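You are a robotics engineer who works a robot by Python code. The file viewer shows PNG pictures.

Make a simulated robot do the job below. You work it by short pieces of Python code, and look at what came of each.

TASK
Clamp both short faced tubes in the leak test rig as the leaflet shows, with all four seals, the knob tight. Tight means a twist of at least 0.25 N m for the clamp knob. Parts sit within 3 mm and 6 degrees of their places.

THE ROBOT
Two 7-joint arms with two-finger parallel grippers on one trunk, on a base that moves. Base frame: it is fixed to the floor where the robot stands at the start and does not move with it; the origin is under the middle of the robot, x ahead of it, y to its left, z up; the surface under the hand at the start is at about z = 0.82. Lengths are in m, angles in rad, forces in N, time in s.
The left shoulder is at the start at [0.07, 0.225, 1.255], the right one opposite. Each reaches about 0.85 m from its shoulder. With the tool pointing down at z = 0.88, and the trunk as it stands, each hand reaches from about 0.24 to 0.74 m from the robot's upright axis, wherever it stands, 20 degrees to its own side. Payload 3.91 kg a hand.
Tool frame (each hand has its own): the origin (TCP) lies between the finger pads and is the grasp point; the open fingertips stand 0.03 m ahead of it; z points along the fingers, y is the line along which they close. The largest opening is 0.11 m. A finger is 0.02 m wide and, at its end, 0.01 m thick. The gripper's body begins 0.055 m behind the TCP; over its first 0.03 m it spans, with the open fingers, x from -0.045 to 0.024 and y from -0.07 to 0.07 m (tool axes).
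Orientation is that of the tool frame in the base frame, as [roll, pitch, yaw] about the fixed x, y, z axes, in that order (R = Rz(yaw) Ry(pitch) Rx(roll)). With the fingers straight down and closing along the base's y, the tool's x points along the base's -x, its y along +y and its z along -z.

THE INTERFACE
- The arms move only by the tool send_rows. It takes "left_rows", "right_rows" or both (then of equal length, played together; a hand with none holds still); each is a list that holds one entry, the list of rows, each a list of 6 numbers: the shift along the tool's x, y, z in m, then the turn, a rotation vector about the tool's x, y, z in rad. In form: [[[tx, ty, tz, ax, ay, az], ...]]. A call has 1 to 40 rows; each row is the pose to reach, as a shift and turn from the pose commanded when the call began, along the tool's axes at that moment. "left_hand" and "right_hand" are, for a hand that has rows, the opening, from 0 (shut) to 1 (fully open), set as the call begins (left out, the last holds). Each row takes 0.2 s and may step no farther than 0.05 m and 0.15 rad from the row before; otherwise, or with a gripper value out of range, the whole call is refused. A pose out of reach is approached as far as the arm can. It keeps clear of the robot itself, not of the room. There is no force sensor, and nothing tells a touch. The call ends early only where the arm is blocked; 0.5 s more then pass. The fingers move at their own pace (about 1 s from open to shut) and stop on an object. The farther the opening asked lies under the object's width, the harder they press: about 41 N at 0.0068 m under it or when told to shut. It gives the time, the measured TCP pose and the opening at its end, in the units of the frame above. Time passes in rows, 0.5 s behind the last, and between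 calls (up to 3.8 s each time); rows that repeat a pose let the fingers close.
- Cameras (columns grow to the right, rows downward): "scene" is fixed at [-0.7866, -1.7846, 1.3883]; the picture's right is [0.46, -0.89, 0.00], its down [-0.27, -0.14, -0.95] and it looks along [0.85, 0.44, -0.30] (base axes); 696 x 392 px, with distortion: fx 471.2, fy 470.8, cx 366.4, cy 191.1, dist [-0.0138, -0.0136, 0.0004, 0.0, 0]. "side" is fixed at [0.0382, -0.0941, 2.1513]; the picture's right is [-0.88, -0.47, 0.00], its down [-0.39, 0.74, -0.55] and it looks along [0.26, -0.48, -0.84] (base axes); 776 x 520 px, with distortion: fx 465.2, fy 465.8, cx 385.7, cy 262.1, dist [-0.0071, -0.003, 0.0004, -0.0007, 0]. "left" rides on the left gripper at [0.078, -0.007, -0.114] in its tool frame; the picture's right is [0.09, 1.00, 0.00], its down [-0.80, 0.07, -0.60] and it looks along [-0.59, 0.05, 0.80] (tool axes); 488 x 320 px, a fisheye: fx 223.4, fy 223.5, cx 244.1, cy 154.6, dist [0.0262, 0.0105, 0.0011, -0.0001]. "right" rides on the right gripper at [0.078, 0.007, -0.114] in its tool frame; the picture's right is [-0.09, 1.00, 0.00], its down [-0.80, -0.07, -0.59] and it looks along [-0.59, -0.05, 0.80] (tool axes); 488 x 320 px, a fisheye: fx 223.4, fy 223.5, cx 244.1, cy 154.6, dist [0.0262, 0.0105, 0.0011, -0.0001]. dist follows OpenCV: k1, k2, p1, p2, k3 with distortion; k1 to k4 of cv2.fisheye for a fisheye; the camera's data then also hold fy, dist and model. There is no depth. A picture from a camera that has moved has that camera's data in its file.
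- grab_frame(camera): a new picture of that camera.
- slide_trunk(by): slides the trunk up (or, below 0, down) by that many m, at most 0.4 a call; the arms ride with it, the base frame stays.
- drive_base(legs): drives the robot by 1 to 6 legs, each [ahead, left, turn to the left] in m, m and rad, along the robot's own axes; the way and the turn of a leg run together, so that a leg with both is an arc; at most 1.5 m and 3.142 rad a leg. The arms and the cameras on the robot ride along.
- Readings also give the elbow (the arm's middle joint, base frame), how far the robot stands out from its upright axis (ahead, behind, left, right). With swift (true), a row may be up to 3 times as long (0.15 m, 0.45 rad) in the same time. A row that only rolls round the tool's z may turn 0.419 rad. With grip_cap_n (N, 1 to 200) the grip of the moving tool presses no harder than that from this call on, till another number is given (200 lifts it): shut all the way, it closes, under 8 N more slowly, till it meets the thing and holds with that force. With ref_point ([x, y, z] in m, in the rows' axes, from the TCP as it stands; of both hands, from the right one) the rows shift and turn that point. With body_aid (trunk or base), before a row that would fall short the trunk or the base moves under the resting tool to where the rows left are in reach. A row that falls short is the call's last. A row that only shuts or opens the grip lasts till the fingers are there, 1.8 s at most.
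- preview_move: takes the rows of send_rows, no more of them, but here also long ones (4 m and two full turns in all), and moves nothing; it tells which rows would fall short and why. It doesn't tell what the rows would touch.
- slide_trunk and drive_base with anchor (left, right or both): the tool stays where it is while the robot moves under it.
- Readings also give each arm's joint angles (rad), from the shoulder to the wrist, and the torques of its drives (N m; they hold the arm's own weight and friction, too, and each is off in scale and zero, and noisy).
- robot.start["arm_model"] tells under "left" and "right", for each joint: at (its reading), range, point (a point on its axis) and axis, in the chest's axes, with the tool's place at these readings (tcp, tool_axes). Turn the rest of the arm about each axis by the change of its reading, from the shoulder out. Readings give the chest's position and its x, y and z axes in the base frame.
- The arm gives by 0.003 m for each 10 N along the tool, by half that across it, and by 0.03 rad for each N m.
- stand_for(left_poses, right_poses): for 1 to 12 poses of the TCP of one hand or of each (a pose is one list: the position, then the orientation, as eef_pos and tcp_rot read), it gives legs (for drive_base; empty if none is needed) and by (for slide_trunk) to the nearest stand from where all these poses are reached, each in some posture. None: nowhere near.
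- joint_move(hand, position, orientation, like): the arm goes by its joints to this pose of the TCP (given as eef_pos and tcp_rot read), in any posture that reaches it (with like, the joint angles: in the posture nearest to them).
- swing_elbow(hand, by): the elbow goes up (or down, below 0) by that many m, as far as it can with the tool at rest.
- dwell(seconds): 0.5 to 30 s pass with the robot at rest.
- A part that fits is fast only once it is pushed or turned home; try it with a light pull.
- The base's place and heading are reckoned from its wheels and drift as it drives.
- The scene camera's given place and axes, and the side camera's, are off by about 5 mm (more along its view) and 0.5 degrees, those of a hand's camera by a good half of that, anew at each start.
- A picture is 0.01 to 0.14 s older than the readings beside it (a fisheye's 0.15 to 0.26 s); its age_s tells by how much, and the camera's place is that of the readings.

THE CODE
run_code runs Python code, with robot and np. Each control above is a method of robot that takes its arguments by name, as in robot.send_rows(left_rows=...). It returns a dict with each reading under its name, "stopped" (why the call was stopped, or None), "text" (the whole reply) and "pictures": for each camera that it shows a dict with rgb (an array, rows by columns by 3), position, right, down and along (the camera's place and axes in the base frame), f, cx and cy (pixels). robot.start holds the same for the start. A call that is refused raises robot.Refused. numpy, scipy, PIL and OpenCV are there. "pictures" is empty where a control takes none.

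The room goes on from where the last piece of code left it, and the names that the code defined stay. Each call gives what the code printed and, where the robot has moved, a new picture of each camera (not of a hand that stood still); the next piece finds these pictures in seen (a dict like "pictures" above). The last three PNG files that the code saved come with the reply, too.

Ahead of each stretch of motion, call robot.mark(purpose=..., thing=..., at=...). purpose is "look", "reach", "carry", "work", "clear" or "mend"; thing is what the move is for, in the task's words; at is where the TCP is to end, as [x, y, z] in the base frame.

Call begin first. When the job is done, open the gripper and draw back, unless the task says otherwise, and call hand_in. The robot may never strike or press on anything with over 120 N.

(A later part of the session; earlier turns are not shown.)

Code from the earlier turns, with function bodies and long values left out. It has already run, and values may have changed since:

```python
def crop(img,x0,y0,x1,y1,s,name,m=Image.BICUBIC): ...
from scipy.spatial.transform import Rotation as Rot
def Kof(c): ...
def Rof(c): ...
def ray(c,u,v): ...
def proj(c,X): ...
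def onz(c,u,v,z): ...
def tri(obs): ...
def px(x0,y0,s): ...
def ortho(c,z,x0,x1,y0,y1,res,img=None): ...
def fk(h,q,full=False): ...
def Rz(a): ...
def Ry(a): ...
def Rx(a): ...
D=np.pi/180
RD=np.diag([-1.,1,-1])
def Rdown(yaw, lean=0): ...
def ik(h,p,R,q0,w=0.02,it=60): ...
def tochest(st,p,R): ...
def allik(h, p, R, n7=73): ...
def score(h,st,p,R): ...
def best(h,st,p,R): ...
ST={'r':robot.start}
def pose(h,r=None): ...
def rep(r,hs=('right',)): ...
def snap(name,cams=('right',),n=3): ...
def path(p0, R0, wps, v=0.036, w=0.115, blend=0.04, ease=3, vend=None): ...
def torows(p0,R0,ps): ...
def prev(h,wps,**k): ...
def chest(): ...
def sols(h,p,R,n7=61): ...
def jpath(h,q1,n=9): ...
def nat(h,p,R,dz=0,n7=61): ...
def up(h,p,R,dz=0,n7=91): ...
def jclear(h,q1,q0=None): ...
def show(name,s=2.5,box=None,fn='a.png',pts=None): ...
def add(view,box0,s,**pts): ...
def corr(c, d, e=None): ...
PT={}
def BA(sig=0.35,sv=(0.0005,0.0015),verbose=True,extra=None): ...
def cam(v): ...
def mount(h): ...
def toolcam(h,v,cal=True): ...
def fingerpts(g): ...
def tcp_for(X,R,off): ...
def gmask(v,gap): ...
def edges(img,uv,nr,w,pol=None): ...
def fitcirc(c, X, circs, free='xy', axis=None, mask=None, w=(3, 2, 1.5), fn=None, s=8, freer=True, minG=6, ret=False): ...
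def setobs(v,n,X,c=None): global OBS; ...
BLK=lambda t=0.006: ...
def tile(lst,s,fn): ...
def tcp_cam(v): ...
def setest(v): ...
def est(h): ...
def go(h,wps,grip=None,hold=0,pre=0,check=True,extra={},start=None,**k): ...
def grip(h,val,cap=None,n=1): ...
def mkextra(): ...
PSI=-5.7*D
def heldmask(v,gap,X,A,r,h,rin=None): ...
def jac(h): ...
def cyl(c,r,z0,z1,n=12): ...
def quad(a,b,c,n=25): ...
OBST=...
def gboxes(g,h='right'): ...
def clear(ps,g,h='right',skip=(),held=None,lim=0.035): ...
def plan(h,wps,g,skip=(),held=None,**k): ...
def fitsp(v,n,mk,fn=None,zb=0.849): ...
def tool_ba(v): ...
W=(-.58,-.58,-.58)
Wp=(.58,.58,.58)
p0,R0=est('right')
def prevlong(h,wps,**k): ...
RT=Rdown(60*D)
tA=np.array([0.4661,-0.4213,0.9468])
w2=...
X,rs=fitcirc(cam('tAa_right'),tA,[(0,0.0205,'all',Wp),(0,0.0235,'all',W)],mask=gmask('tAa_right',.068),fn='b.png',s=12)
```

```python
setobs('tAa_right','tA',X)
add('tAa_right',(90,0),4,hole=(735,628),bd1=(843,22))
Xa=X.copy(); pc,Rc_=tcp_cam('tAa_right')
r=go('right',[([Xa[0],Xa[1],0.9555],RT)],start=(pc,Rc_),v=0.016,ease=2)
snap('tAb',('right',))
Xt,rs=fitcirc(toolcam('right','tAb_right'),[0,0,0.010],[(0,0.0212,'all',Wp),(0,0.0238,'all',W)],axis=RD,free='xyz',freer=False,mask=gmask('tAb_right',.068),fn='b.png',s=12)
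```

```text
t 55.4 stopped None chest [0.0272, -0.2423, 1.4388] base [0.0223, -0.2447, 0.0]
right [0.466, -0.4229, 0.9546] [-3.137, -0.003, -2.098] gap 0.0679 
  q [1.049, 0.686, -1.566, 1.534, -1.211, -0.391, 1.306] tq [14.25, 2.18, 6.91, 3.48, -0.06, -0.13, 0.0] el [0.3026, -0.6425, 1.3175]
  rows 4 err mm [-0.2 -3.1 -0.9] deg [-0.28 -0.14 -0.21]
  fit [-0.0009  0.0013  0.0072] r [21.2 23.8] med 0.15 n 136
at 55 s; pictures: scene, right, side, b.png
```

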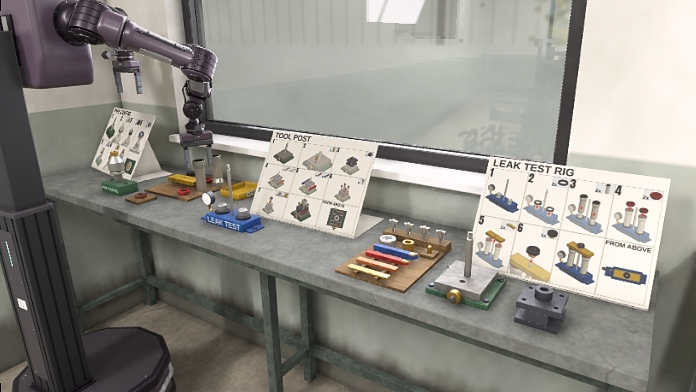

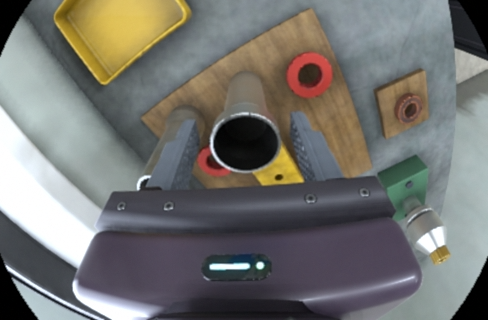

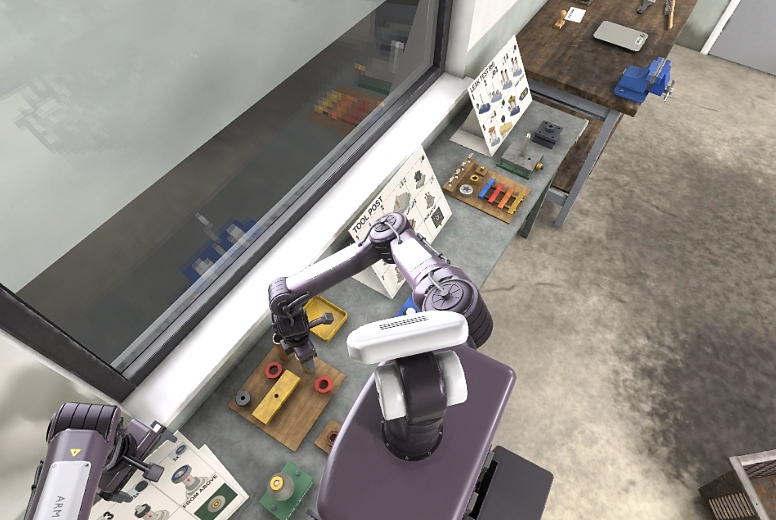

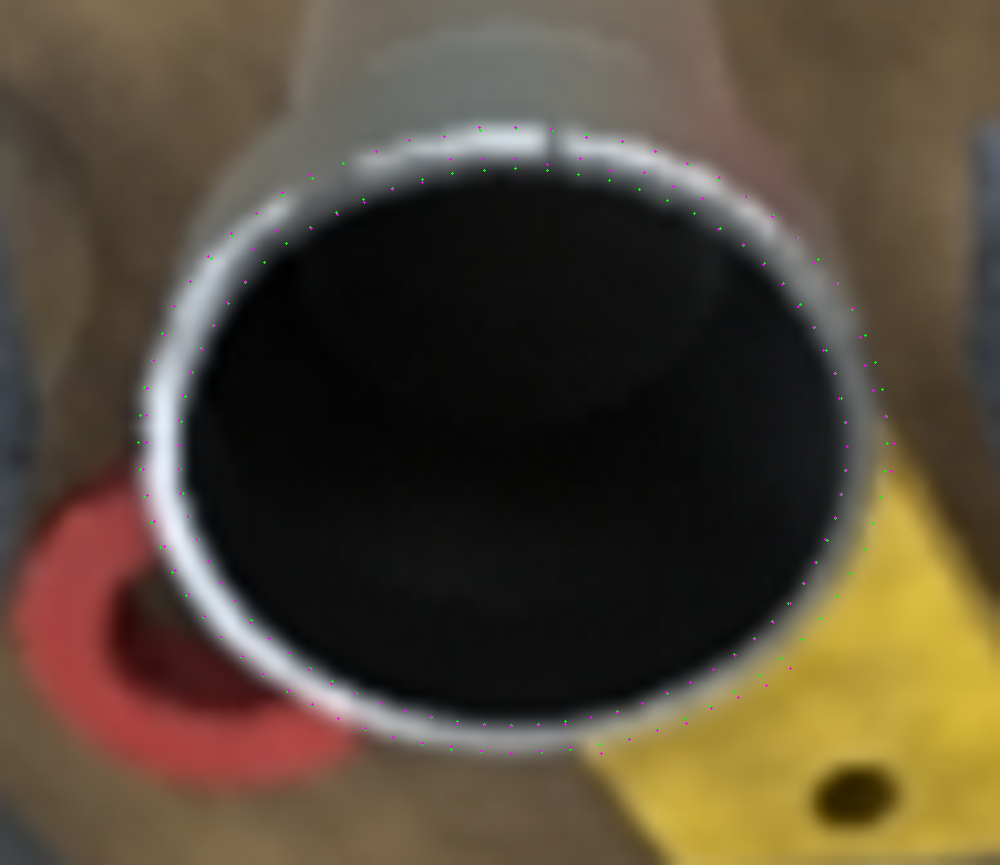

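```python
r=robot.send_rows(right_rows=[[[-0.0006,0.0012,0,0,0,0]]*4],right_hand=0.0,grip_cap_n=20); rep(r)
snap('tAc',('right',)); show('tAc_right',6,(170,50,320,200),'a.png')
RIM=[(0,0.0212,'all',Wp),(0,0.0238,'all',W)]
Xt,rs=fitcirc(toolcam('right','tAc_right'),[0,0,0.0075],RIM,axis=RD,free='xyz',freer=False,mask=gmask('tAc_right',.047))
```

```text
t 56.7 stopped None chest [0.0273, -0.2424, 1.4388] base [0.0223, -0.2447, 0.0]
right [0.4628, -0.4206, 0.9567] [-3.139, -0.005, -2.091] gap 0.0465 
  q [1.049, 0.684, -1.566, 1.536, -1.216, -0.391, 1.304] tq [14.59, 1.31, 6.67, 3.48, -0.33, 0.03, 0.05] el [0.3026, -0.6425, 1.3175]
  fit [-0.0021 -0.0005  0.0073] r [21.2 23.8] med 0.18 n 100
at 57 s; pictures: scene, right, side, a.png
```

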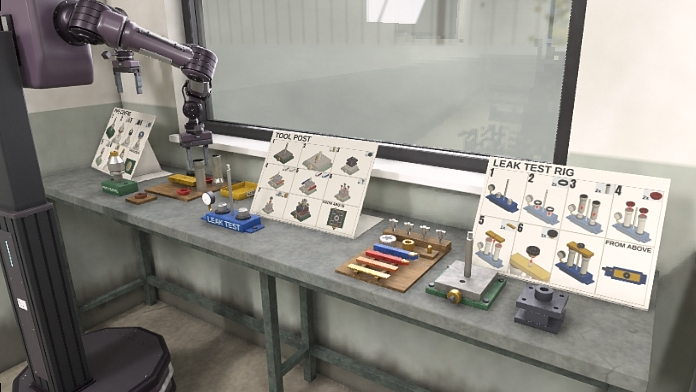

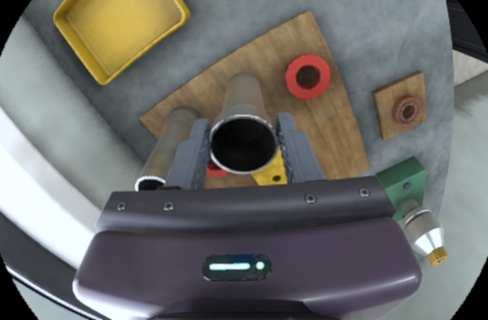

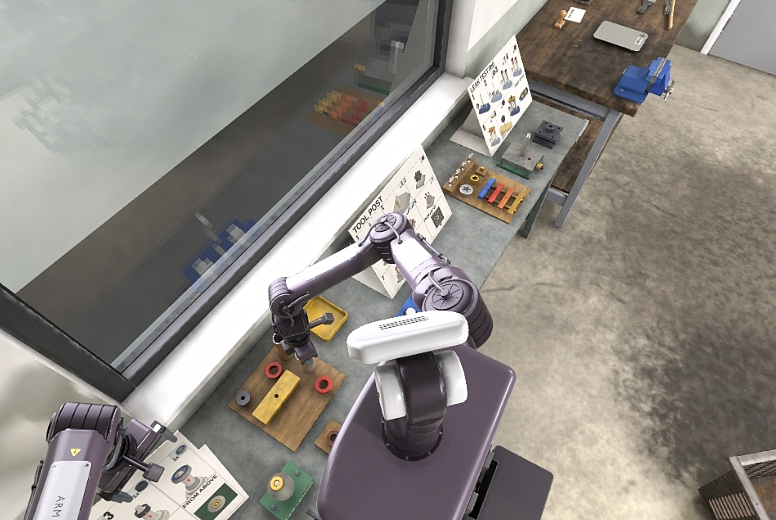

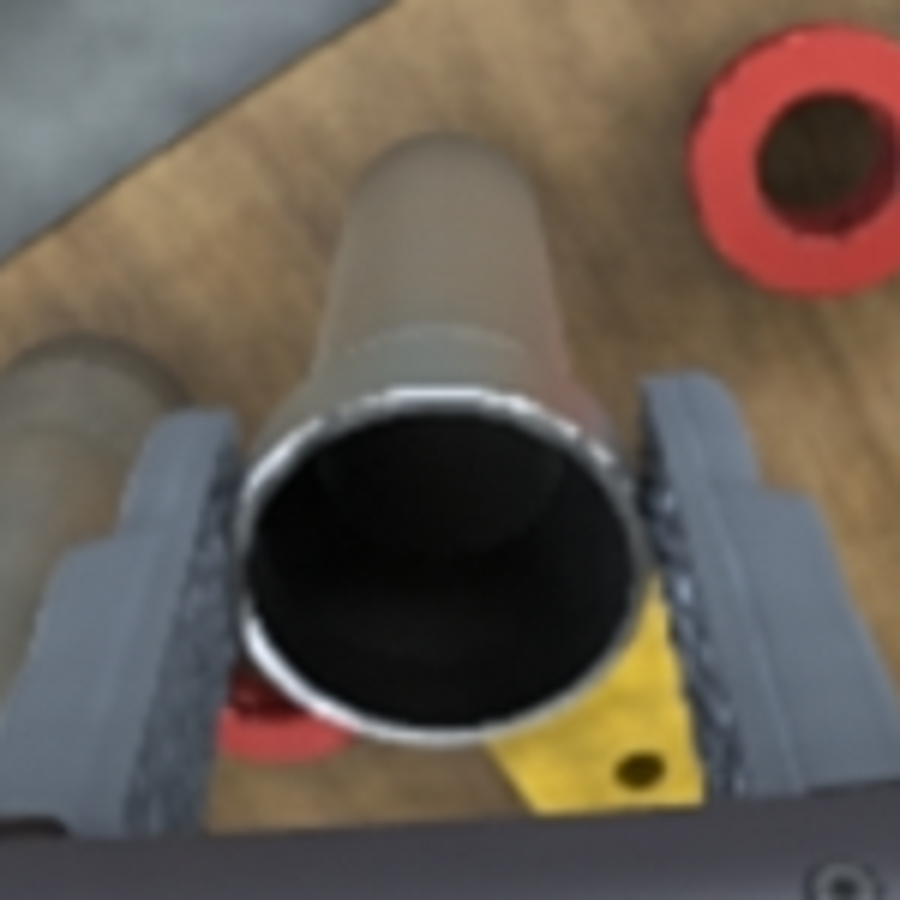

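```python
del OBST['tubeA']
offT=np.array([-0.002,-0.0003,0.0073+0.1168])
HT=([-.02,-.018,.03],[.016,.018,.124])
RT2=Rdown(75*D)
setest('tAc_right'); p0,R0=est('right')
spR=np.array([0.2676,-0.8010,0.8768])
wps=[(p0+[-0.002,0,0.085],R0,0.05),([0.30,-0.56,1.05],Rdown(62*D),0.08),([0.195,-0.72,1.05],Rdown(68*D),0.06),([0.215,-0.812,1.04],Rdown(73*D),0.03),(tcp_for(spR+[0,-0.001,0.016],RT2,offT),RT2)]
plan('right',wps,0.047,held=HT)
robot.mark(purpose='carry',thing='first tube onto the right spigot',at=tcp_for([spR[0],spR[1],0.854],RT2,offT).tolist())
r=go('right',wps)
```

```text
19 rows; 51 {'stud': (0.024, 'held', 50), 'gauge': (0.02, 'held', 29), 'tubeB': (0.032, 'f2', 0), 'bar': (0.017, 'held', 0)} every row is in reach
t 61.6 stopped None chest [0.0241, -0.2449, 1.4426] base [0.0223, -0.2447, 0.0]
right [0.2682, -0.8022, 1.0159] [-3.138, 0.0, -1.837] gap 0.0465 
  q [1.138, 1.806, -1.813, 1.74, -0.895, -0.007, 0.187] tq [2.96, 7.78, 6.53, 0.41, -0.02, -0.16, -0.01] el [0.046, -0.7662, 1.4616]
  rows 19 err mm [ 1.4  1.7 -1. ] deg [-0.05 -0.2  -0.25]
at 62 s; pictures: scene, right, side
```

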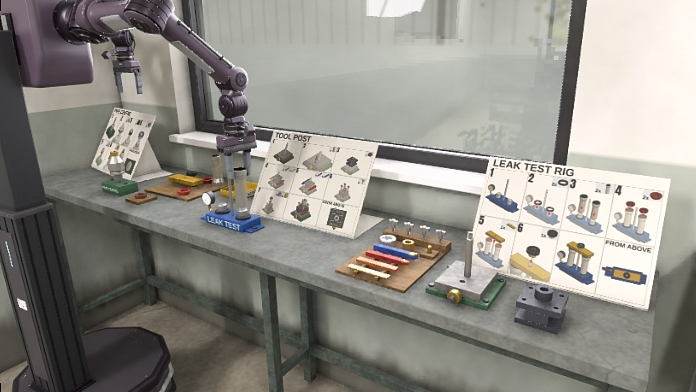

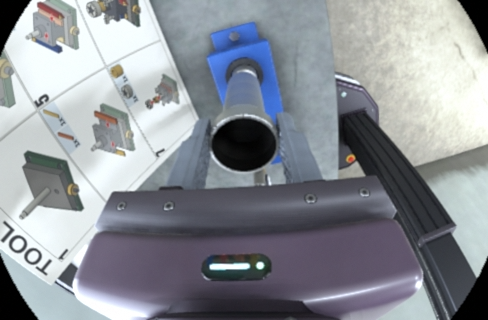

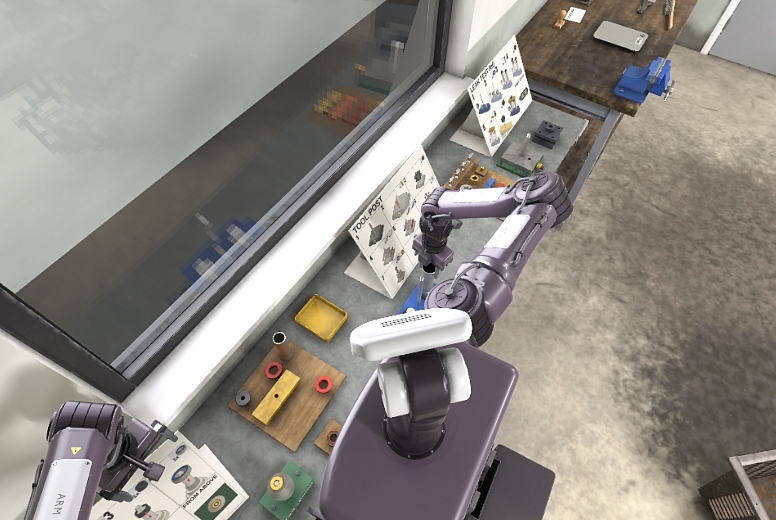

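```python
snap('t1a',('right','scene')); show('t1a_right',9,(185,15,305,130),'a.png'); show('t1a_scene',12,(195,140,275,235),'b.png')
```

```text
at 62 s; pictures: a.png, b.png
```

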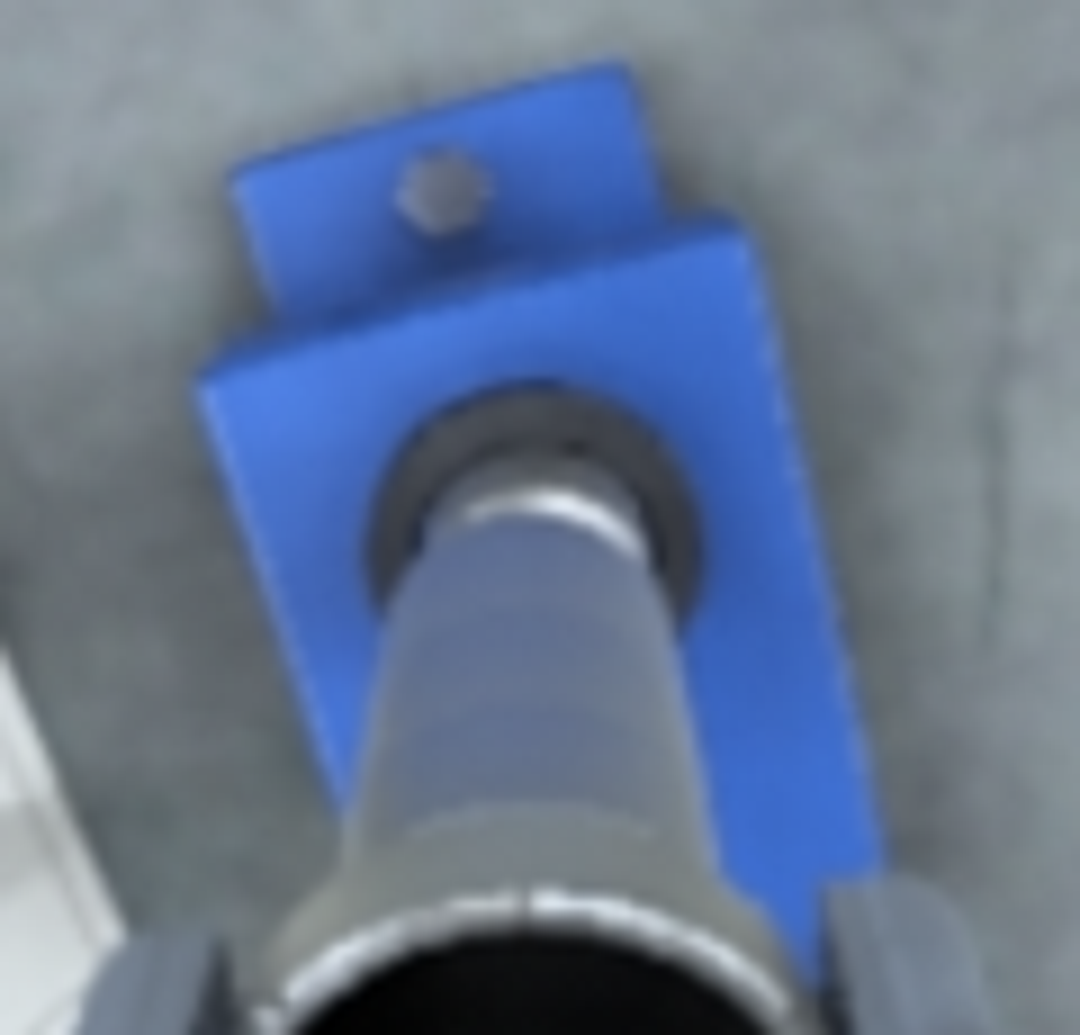

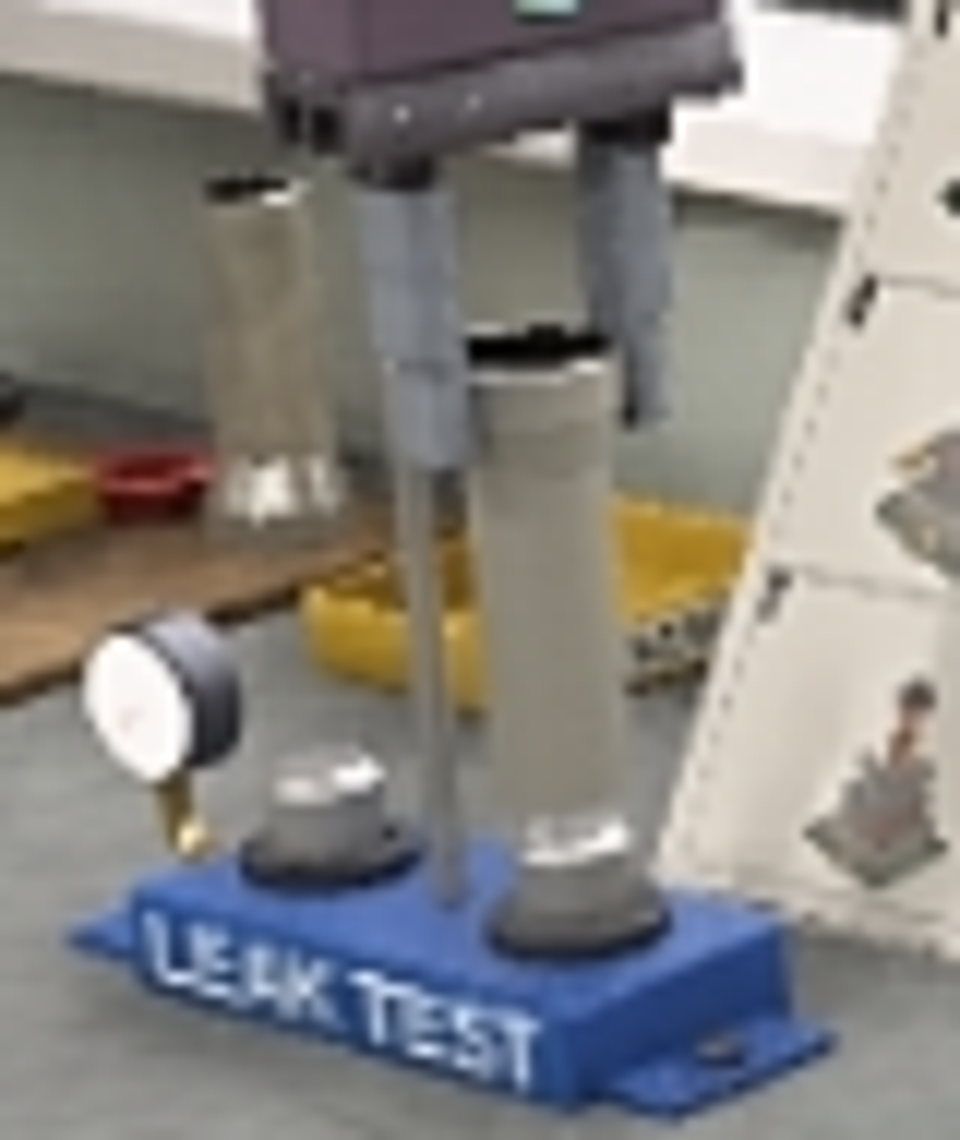

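```python
add('t1a_right',(185,15),9,rgFR=(193,383),rgNR=(750,230))
c=cam('t1a_right')
Xs,rs=fitcirc(c,[spR[0],spR[1],0.853],[(-0.003,0.0238,(-100,100))],fn='a.png',s=14)
Xs2,rs=fitcirc(c,spR,[(-0.004,0.0153,(-40,65),W)],freer=False,w=(2,1.5))
tc=toolcam('right','t1a_right')
Xt,rs=fitcirc(tc,[-0.002,0,0.0075],RIM,axis=RD,free='xyz',freer=False,mask=gmask('t1a_right',.047))
def tubefit(tc,off,fn=None):
    return fitcirc(tc,off,[(0,0.0178,(-80,80))]+[(dz,0.0178,a) for dz in(0.01,0.02,0.03,0.04,0.05) for a in((-78,-73),(73,78))],axis=RD,fn=fn,s=14,w=(2,1.5,1.2),minG=4)
Xb,rs=tubefit(tc,offT,'b.png')
Xb0,rs=tubefit(toolcam('right','tAc_right'),offT,'c.png')
pc,Rc_=tcp_cam('t1a_right'); print(pc+Rc_@Xb, Xs,Xs2)
BA(sv=(0.001,0.002),extra=mkextra(),verbose=False); p,R=tool_ba('t1a_right'); print(p+R@Xb,PT['spR'])
```

```text
fit [ 0.2682 -0.8018  0.853 ] r [23.82] med 0.11 n 42
  fit [ 0.269  -0.8009  0.8768] r [15.3] med 0.19 n 22
  fit [-0.0023 -0.0001  0.008 ] r [21.2 23.8] med 0.14 n 104
  fit [-0.0019 -0.0003  0.1241] r [18.06 18.06 18.06 18.06 18.06 18.06 18.06 18.06 18.06 18.06 18.06] med 0.1 n 52
  fit [-0.0018 -0.0005  0.1241] r [17.99 17.99 17.99 17.99 17.99 17.99 17.99 17.99 17.99 17.99 17.99] med 0.11 n 54
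[ 0.2695 -0.8001  0.8912] [ 0.2682 -0.8018  0.853 ] [ 0.269  -0.8009  0.8768]
[ 0.269  -0.8005  0.8906] [ 0.2678 -0.8012  0.8765]
at 62 s; pictures: a.png, b.png, c.png
```

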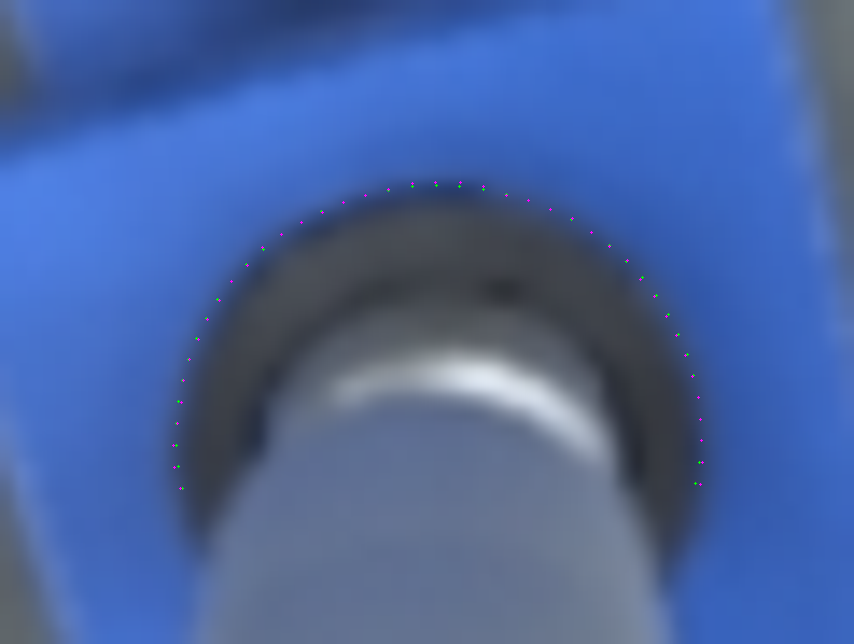

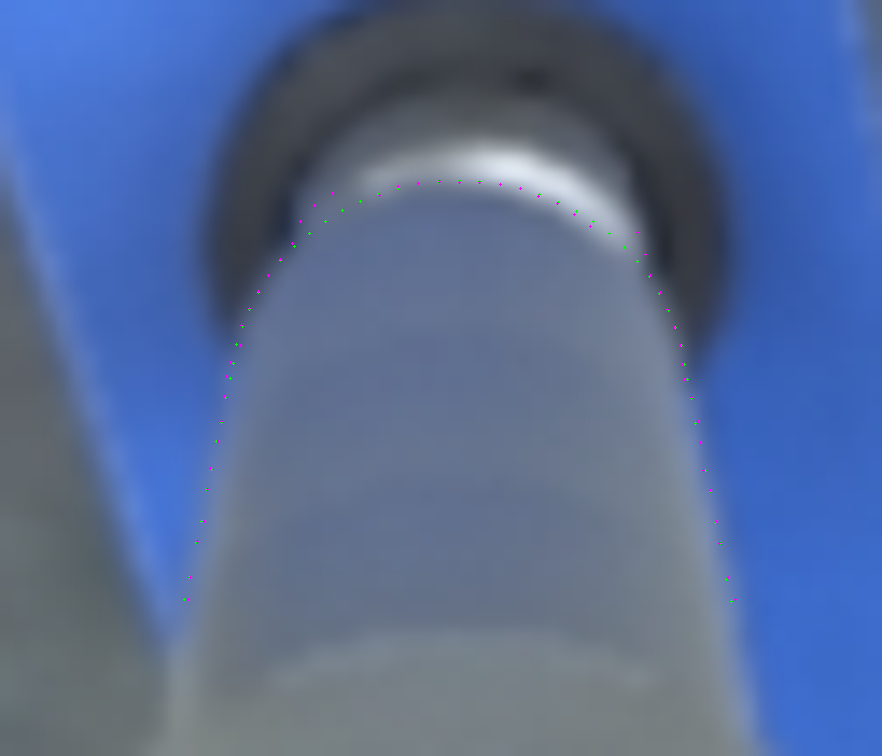

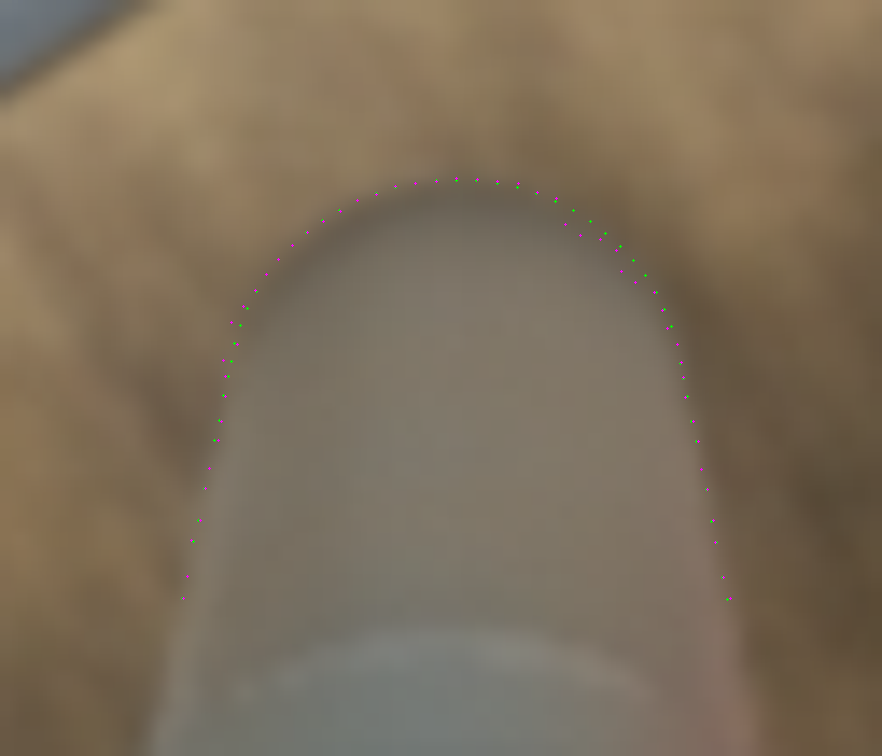

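```python
offT=Xb.copy(); p0,R0=tool_ba('t1a_right'); tgt=np.array([0.2680,-0.8013])
r=go('right',[(tcp_for([*tgt,0.886],RT2,offT),RT2,0.002),(tcp_for([*tgt,0.868],RT2,offT),RT2)],start=(p0,R0),v=0.007,ease=2)
snap('t1b',('right',)); show('t1b_right',9,(185,15,305,130),'a.png')
tc=toolcam('right','t1b_right')
Xt,rs=fitcirc(tc,[-0.002,0,0.0075],RIM,axis=RD,free='xyz',freer=False,mask=gmask('t1a_right',.047))
Xb,rs=tubefit(tc,offT)
pc,Rc_=tcp_cam('t1b_right'); print(pc+Rc_@Xb)
Xs,rs=fitcirc(cam('t1b_right'),[spR[0],spR[1],0.853],[(-0.003,0.0238,(-100,100))])
```

```text
t 62.9 stopped None chest [0.0242, -0.2451, 1.4426] base [0.0223, -0.2447, 0.0]
right [0.2658, -0.8041, 0.9926] [3.141, 0.001, -1.829] gap 0.0465 
  q [1.107, 1.756, -1.857, 1.691, -0.82, 0.0, 0.183] tq [3.55, 7.82, 6.15, 0.29, -0.05, -0.13, 0.01] el [0.0581, -0.7675, 1.4534]
  rows 5 err mm [-1.4 -1.   0.5] deg [0.06 0.02 0.21]
  fit [-0.0025  0.      0.0081] r [21.2 23.8] med 0.15 n 104
  fit [-0.0004 -0.0002  0.1241] r [17.82 17.82 17.82 17.82 17.82 17.82 17.82 17.82 17.82 17.82 17.82] med 0.12 n 54
[ 0.2653 -0.8024  0.869 ]
  fit [ 0.2655 -0.8026  0.853 ] r [23.54] med 0.07 n 42
at 63 s; pictures: scene, right, side, a.png
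```

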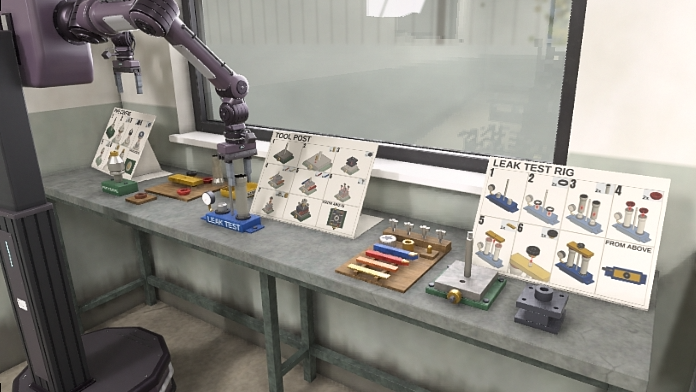

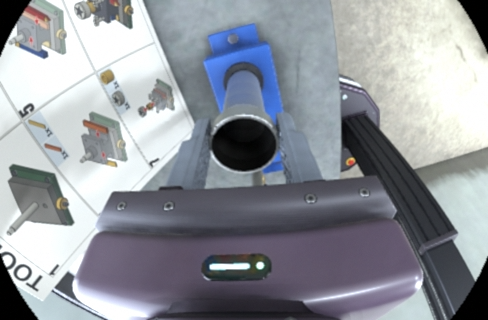

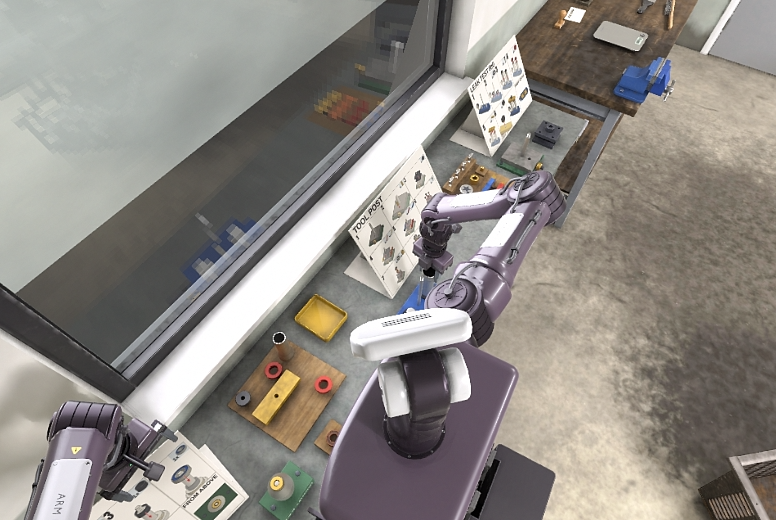

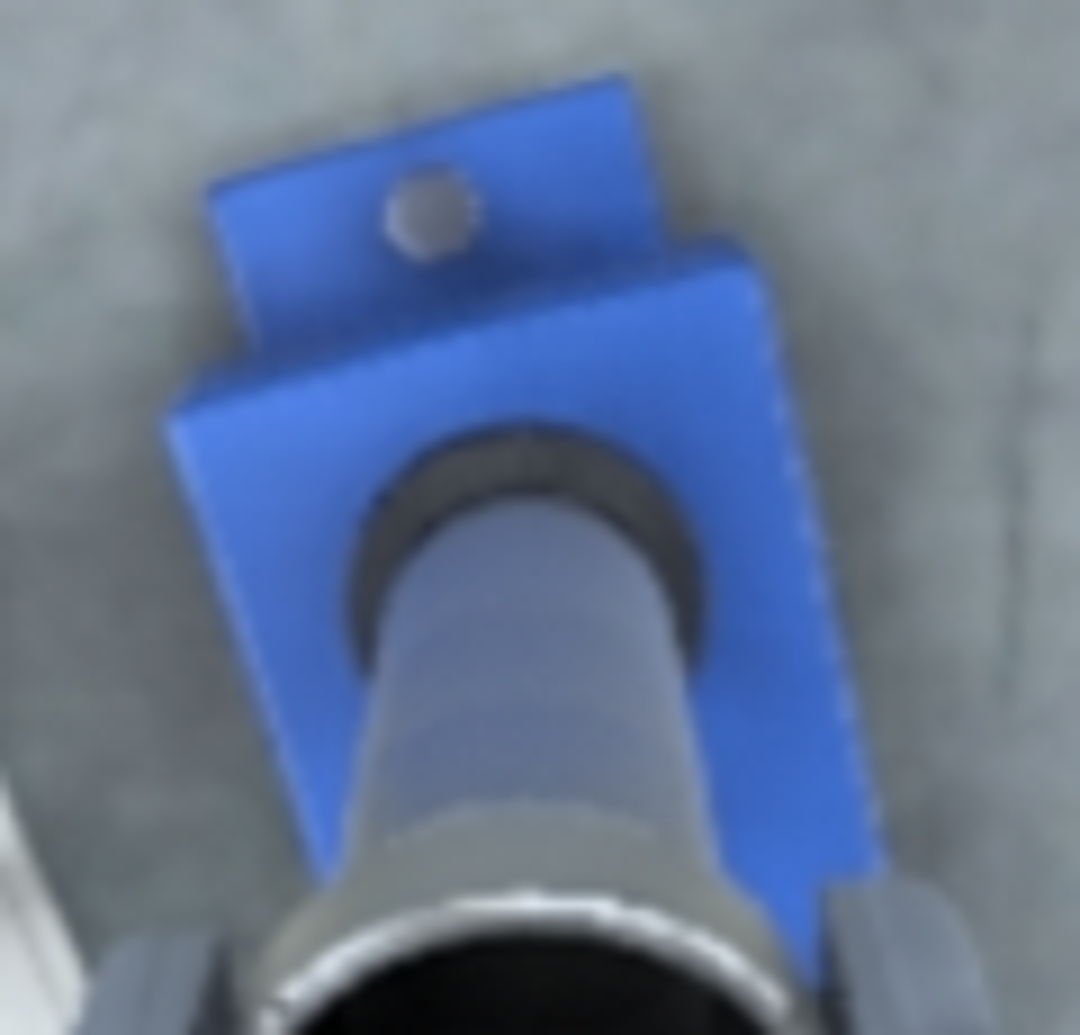

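```python
p0,R0=setest('t1b_right')
r=go('right',[(p0+R0@np.array([0.0015,0,0])+[0,0,-0.0155],R0)],v=0.006,ease=2)
snap('t1c',('right','scene')); show('t1c_right',9,(185,15,305,130),'a.png'); show('t1c_scene',12,(195,140,275,235),'b.png')
tc=toolcam('right','t1c_right')
Xt,rs=fitcirc(tc,[-0.002,0,0.0075],RIM,axis=RD,free='xyz',freer=False,mask=gmask('t1a_right',.047))
Xb,rs=tubefit(tc,offT)
pc,Rc_=tcp_cam('t1c_right'); print(pc+Rc_@Xb)
```

```text
t 64.0 stopped None chest [0.0235, -0.2416, 1.4423] base [0.0223, -0.2446, 0.0]
right [0.2667, -0.8059, 0.9833] [-3.14, 0.003, -1.829] gap 0.0465 
  q [1.087, 1.726, -1.876, 1.655, -0.778, 0.017, 0.182] tq [1.1, 6.36, 2.74, -0.52, -0.28, -0.46, -0.06] el [0.0653, -0.7675, 1.4518]
  rows 4 err mm [ 1.6 -1.   6. ] deg [ 0.09 -0.19  0.05]
  fit [-0.0023  0.0001  0.0078] r [21.2 23.8] med 0.13 n 100
  fit [-0.0017 -0.0001  0.1241] r [18.04 18.04 18.04 18.04 18.04 18.04 18.04 18.04 18.04 18.04 18.04] med 0.07 n 54
[ 0.2666 -0.8031  0.8589]
at 64 s; pictures: scene, right, side, a.png, b.png
```

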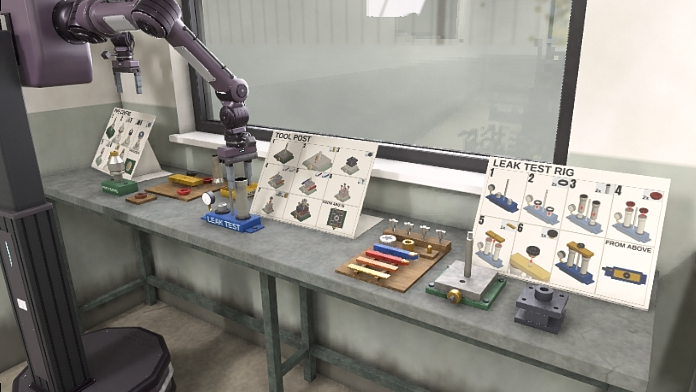

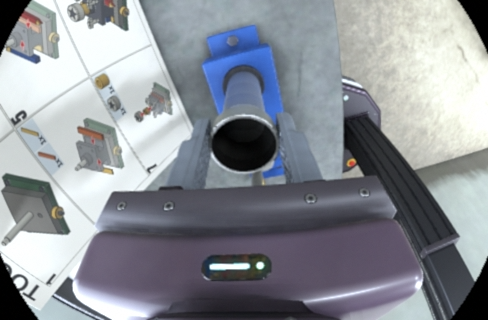

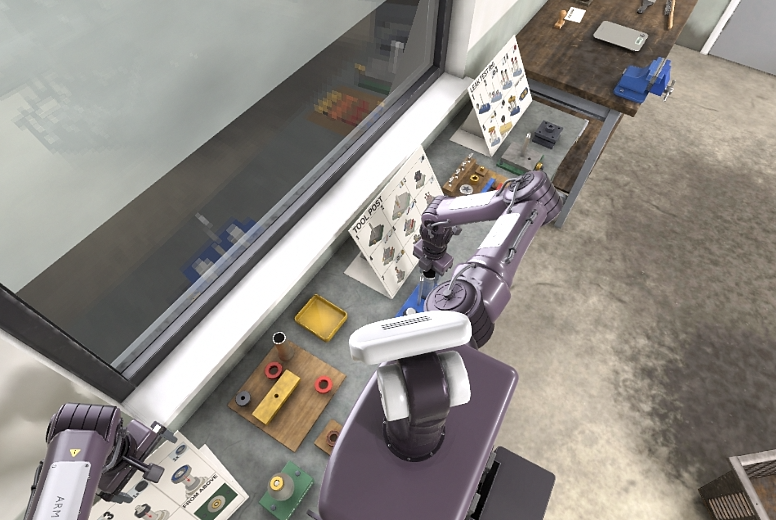

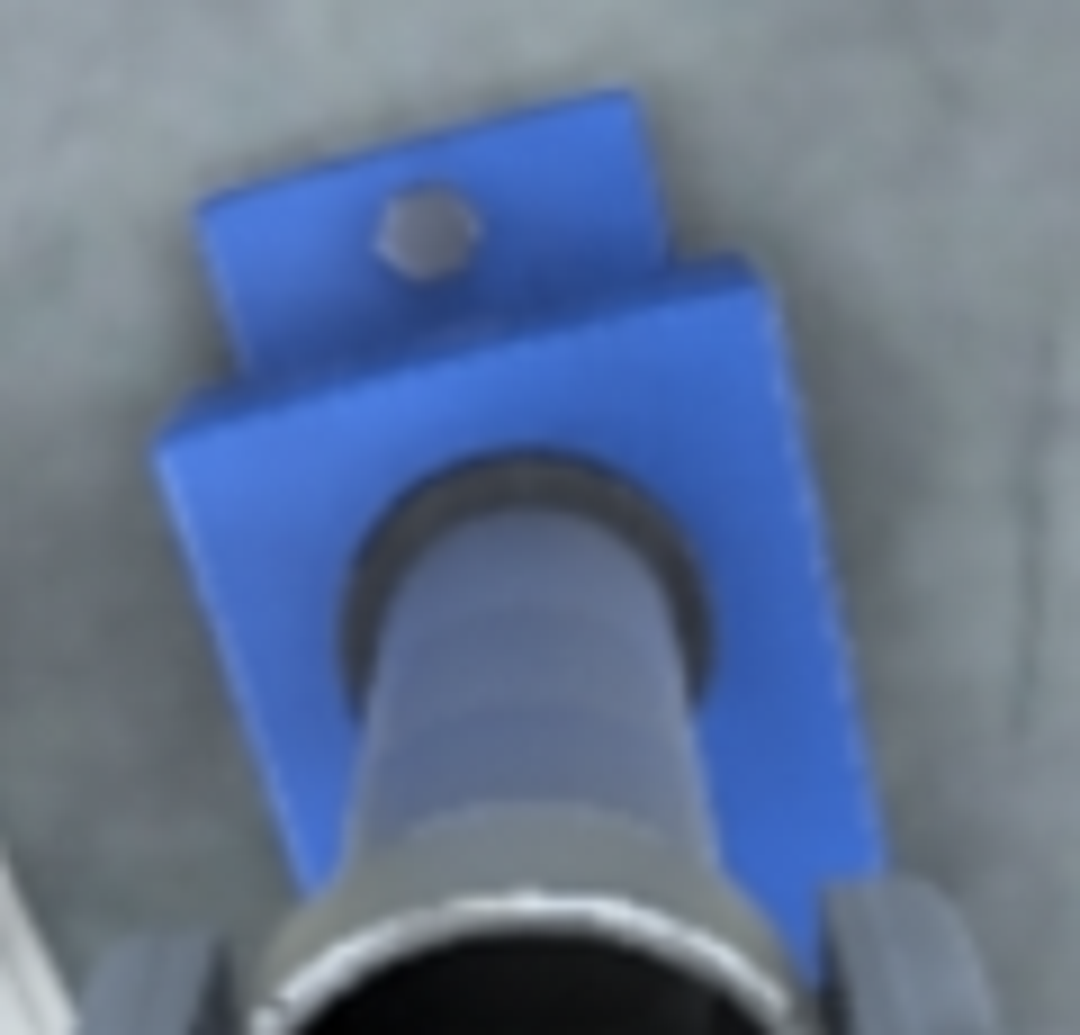

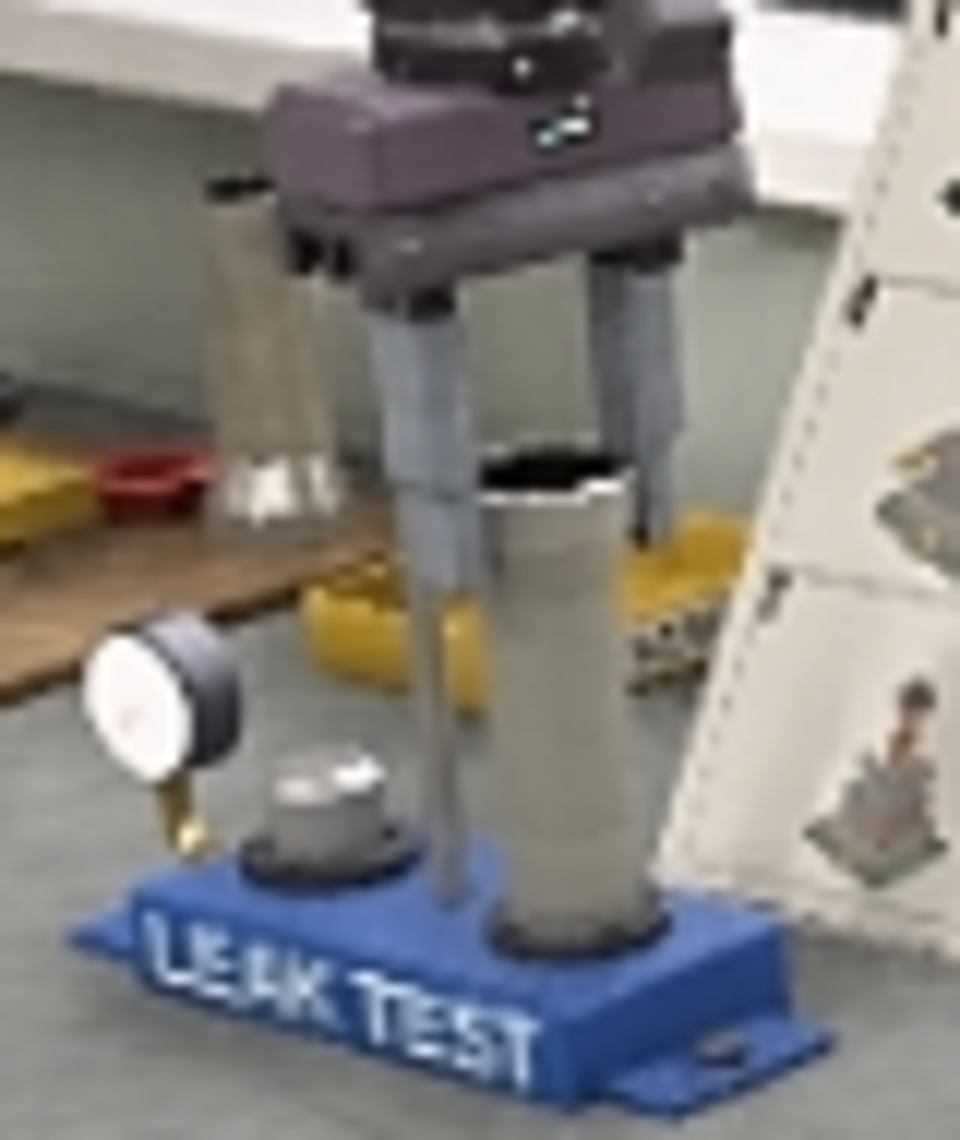

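```python
robot.mark(purpose='clear',thing='first tube',at=[0.267,-0.805,1.08])
p0,R0=pose('right'); u=R0.T@np.array([0,0,0.005])
r=robot.send_rows(right_rows=[[list(u)+[0,0,0]]*2],right_hand=0.068/0.11); rep(r)
snap('t1d',('right',))
Xa,rs=fitcirc(cam('t1d_right'),[0.2676,-0.802,0.9745],RIM,free='xyz',freer=False,mask=gmask('t1d_right',.068))
OBST['tubeR']=cyl((0.2674,-0.802),0.0235,0.855,0.976)
LP=60*D; PH=-40*D; RLp=Rdown(PH,LP); G=np.array([0.5510,-0.4258,0.924]); zg=0.012
pLg=G-RLp[:,2]*zg; pLpre=G-RLp[:,2]*0.075
aL=RLp.T@np.array([0,0,-1.]); print(aL)
def Rtop(ph,Lh): return Rdown(ph+np.pi,-Lh)
RLh=Rtop(-48*D,100*D); GH=np.array([0.40,-0.42,1.02]); pLh=GH-RLh[:,2]*zg
print('tube dir',RLh@aL)
wL=[([0.47,-0.20,1.17],Rdown(-20*D,25*D),0.08),(pLpre-RLp[:,2]*0.06,RLp,0.04),(pLpre,RLp)]
plan('left',wL,0.065)
def rollpath(pa,Ra,pb,Rb,sgn,n=4):
    # half turn about the tool's z in a set direction, with the rest of the turn spread over it
    Rb0=Rb@Rz(-sgn*np.pi); rv=Rot.from_matrix(Ra.T@Rb0).as_rotvec()
    return [(pa+(pb-pa)*t,Ra@Rot.from_rotvec(rv*t).as_matrix()@Rz(sgn*np.pi*t),0.0) for t in np.linspace(0,1,n+1)[1:]]
pup=pLg+[-0.03,0.01,0.085]
for sgn in (1,-1):
    prevlong('left',wL+[(pLg,RLp,0.001),(pup,RLp)]+rollpath(pup,RLp,pLh,RLh,sgn))
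print(np.round(sols('left',pLh,RLh,31),2))
```

```text
t 65.1 stopped None chest [0.0247, -0.2446, 1.4427] base [0.0223, -0.2447, 0.0]
right [0.2654, -0.8072, 0.984] [-3.139, 0.003, -1.831] gap 0.0676 
  q [1.087, 1.735, -1.874, 1.663, -0.782, 0.012, 0.182] tq [3.55, 7.28, 5.41, 0.07, -0.01, -0.07, -0.06] el [0.0592, -0.766, 1.4527]
  fit [ 0.2684 -0.8025  0.9763] r [21.2 23.8] med 0.15 n 141
[0.866 0.    0.5  ]
tube dir [ 0.2289 -0.2542  0.9397]
16 rows; 40 {'tubeB': (0.03, 't2', 39)} every row is in reach
22 left hand would fall short: row 19 (row 19: the arm would meet the robot's body; short by 0.008 m and 5.166 rad; another posture of the arm reaches the last pose; with body_aid the robot looks for a place from which the rows are in reach)
22 every row is in reach
[[-0.02  0.11 -1.08  1.27  0.28  0.56 -3.    0.09 -0.    1.14]
 [ 0.1   0.14 -1.29  1.24  0.54  0.5  -2.8   0.12  0.01  1.15]
 [ 0.24  0.15 -1.53  1.19  0.79  0.4  -2.6   0.16  0.01  1.15]
 [ 0.39  0.11 -1.81  1.12  1.02  0.24 -2.4   0.2  -0.    1.16]
 [ 0.55  0.03 -2.14  1.04  1.25 -0.01 -2.2   0.24 -0.02  1.18]
 [-0.3  -0.34 -0.18  1.18 -0.84  0.37  2.4   0.02 -0.12  1.17]
 [-0.28 -0.2  -0.4   1.23 -0.6   0.48  2.6   0.03 -0.08  1.16]
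 [-0.23 -0.09 -0.6   1.27 -0.34  0.55  2.8   0.04 -0.05  1.15]
 [-0.16  0.01 -0.79  1.29 -0.08  0.57  3.    0.06 -0.03  1.14]]
at 65 s; pictures: scene, right, side
```

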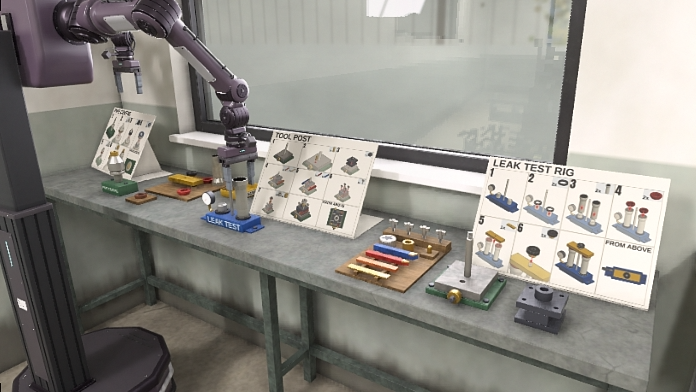

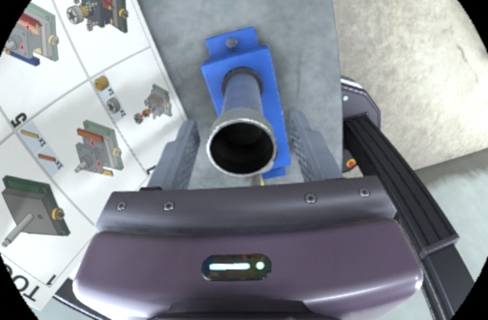

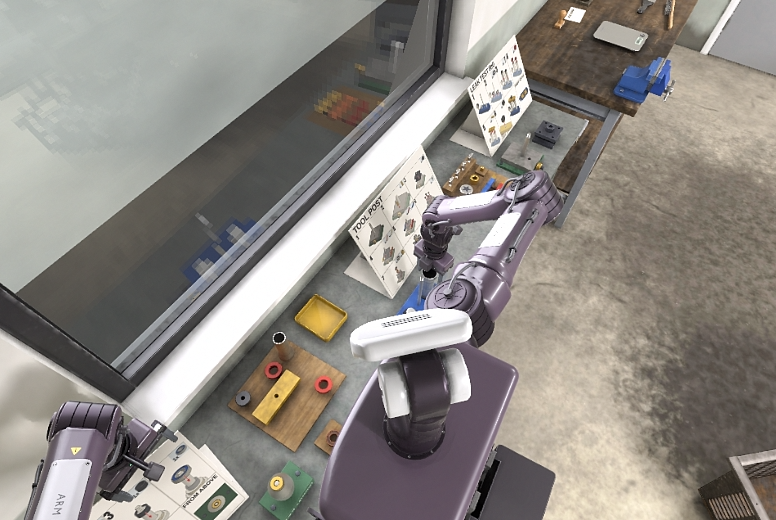

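```python
def go2(wl,wr,gl=None,gr=None,dl=0,dr=0,kl={},kr={},sl=None,sr=None,extra={}):
    pl,Rl=sl or est('left'); pr,Rr=sr or est('right')
    a=[(pl,Rl)]*dl+path(pl,Rl,wl,**kl); b=[(pr,Rr)]*dr+path(pr,Rr,wr,**kr)
    n=max(len(a),len(b)); a+=[a[-1]]*(n-len(a)); b+=[b[-1]]*(n-len(b))
    kw=dict(left_rows=[torows(pl,Rl,a)],right_rows=[torows(pr,Rr,b)])
    t=robot.preview_move(**kw)['text']
    if 'every row is in reach' not in t: print('NOT MOVED',t); return
    if gl is not None: kw['left_hand']=float(gl)
    if gr is not None: kw['right_hand']=float(gr)
    r=robot.send_rows(**kw,**extra); rep(r,('left','right')); ST['aim_left'],ST['aim_right']=a[-1],b[-1]
    print('rows',n,'err',(pose('left')[0]-a[-1][0])*1000,(pose('right')[0]-b[-1][0])*1000); return r
p0,R0=est('right')
wR=[(p0+[0,0,0.11],R0,0.06),([0.385,-0.615,1.17],Rdown(50*D))]
plan('right',wR,0.068)
robot.mark(purpose='reach',thing='upside-down tube, to turn it over',at=pLg.tolist())
r=go2(wL,wR,gl=0.062/0.11)
```

```text
12 rows; 28 {'stud': (0.032, 'body', 0), 'tubeR': (0.011, 't2', 1)} every row is in reach
t 71.2 stopped None chest [0.0268, -0.2455, 1.4471] base [0.0223, -0.2447, 0.0]
left [0.4985, -0.3828, 0.9615] [-3.133, 1.042, 2.447] gap 0.0618 
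  q [1.065, 0.091, -2.255, 1.318, 0.396, -0.646, 1.545] tq [13.06, -4.02, 4.4, 1.48, 1.28, -0.07, -0.32] el [0.3503, -0.0073, 1.2897]
right [0.3867, -0.6128, 1.1685] [3.135, -0.018, -2.267] gap 0.0676 
  q [2.447, 1.365, -2.58, 2.115, -1.386, 0.063, 1.37] tq [7.97, -9.49, 7.2, -0.02, -0.03, 0.03, -0.02] el [0.1513, -0.7626, 1.4919]
rows 16 err [-2.744   1.2497  0.    ] [ 1.7  2.2 -1.5]
at 71 s; pictures: scene, right, left, side
```

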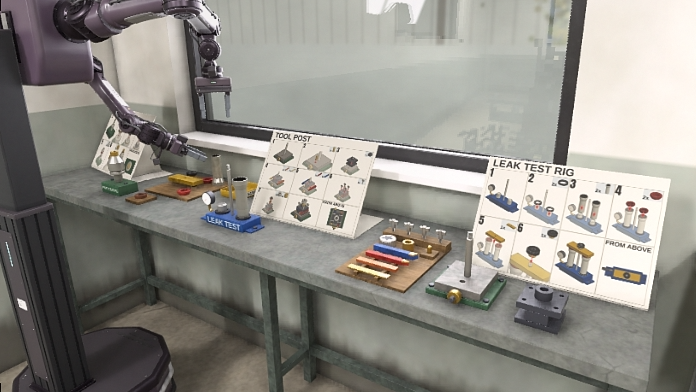

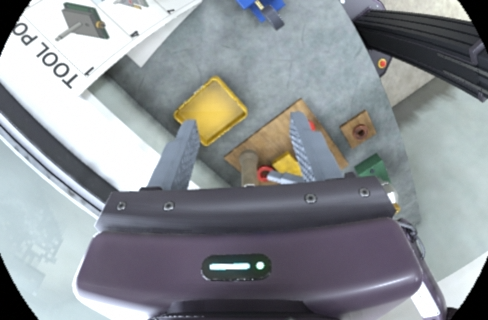

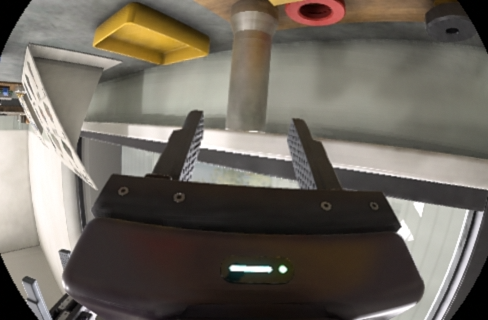

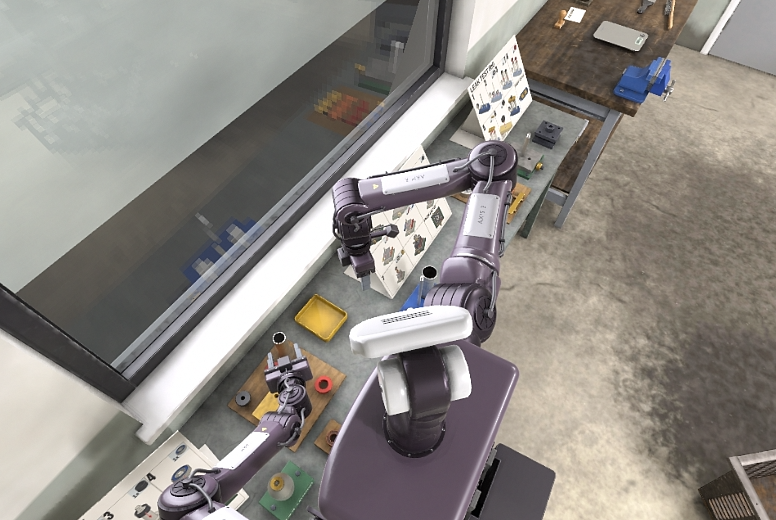

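```python
snap('tBa',('left','right','side','scene')); show('tBa_left',3,None,'a.png'); show('tBa_right',3,None,'b.png')
```

```text
at 71 s; pictures: a.png, b.png
```

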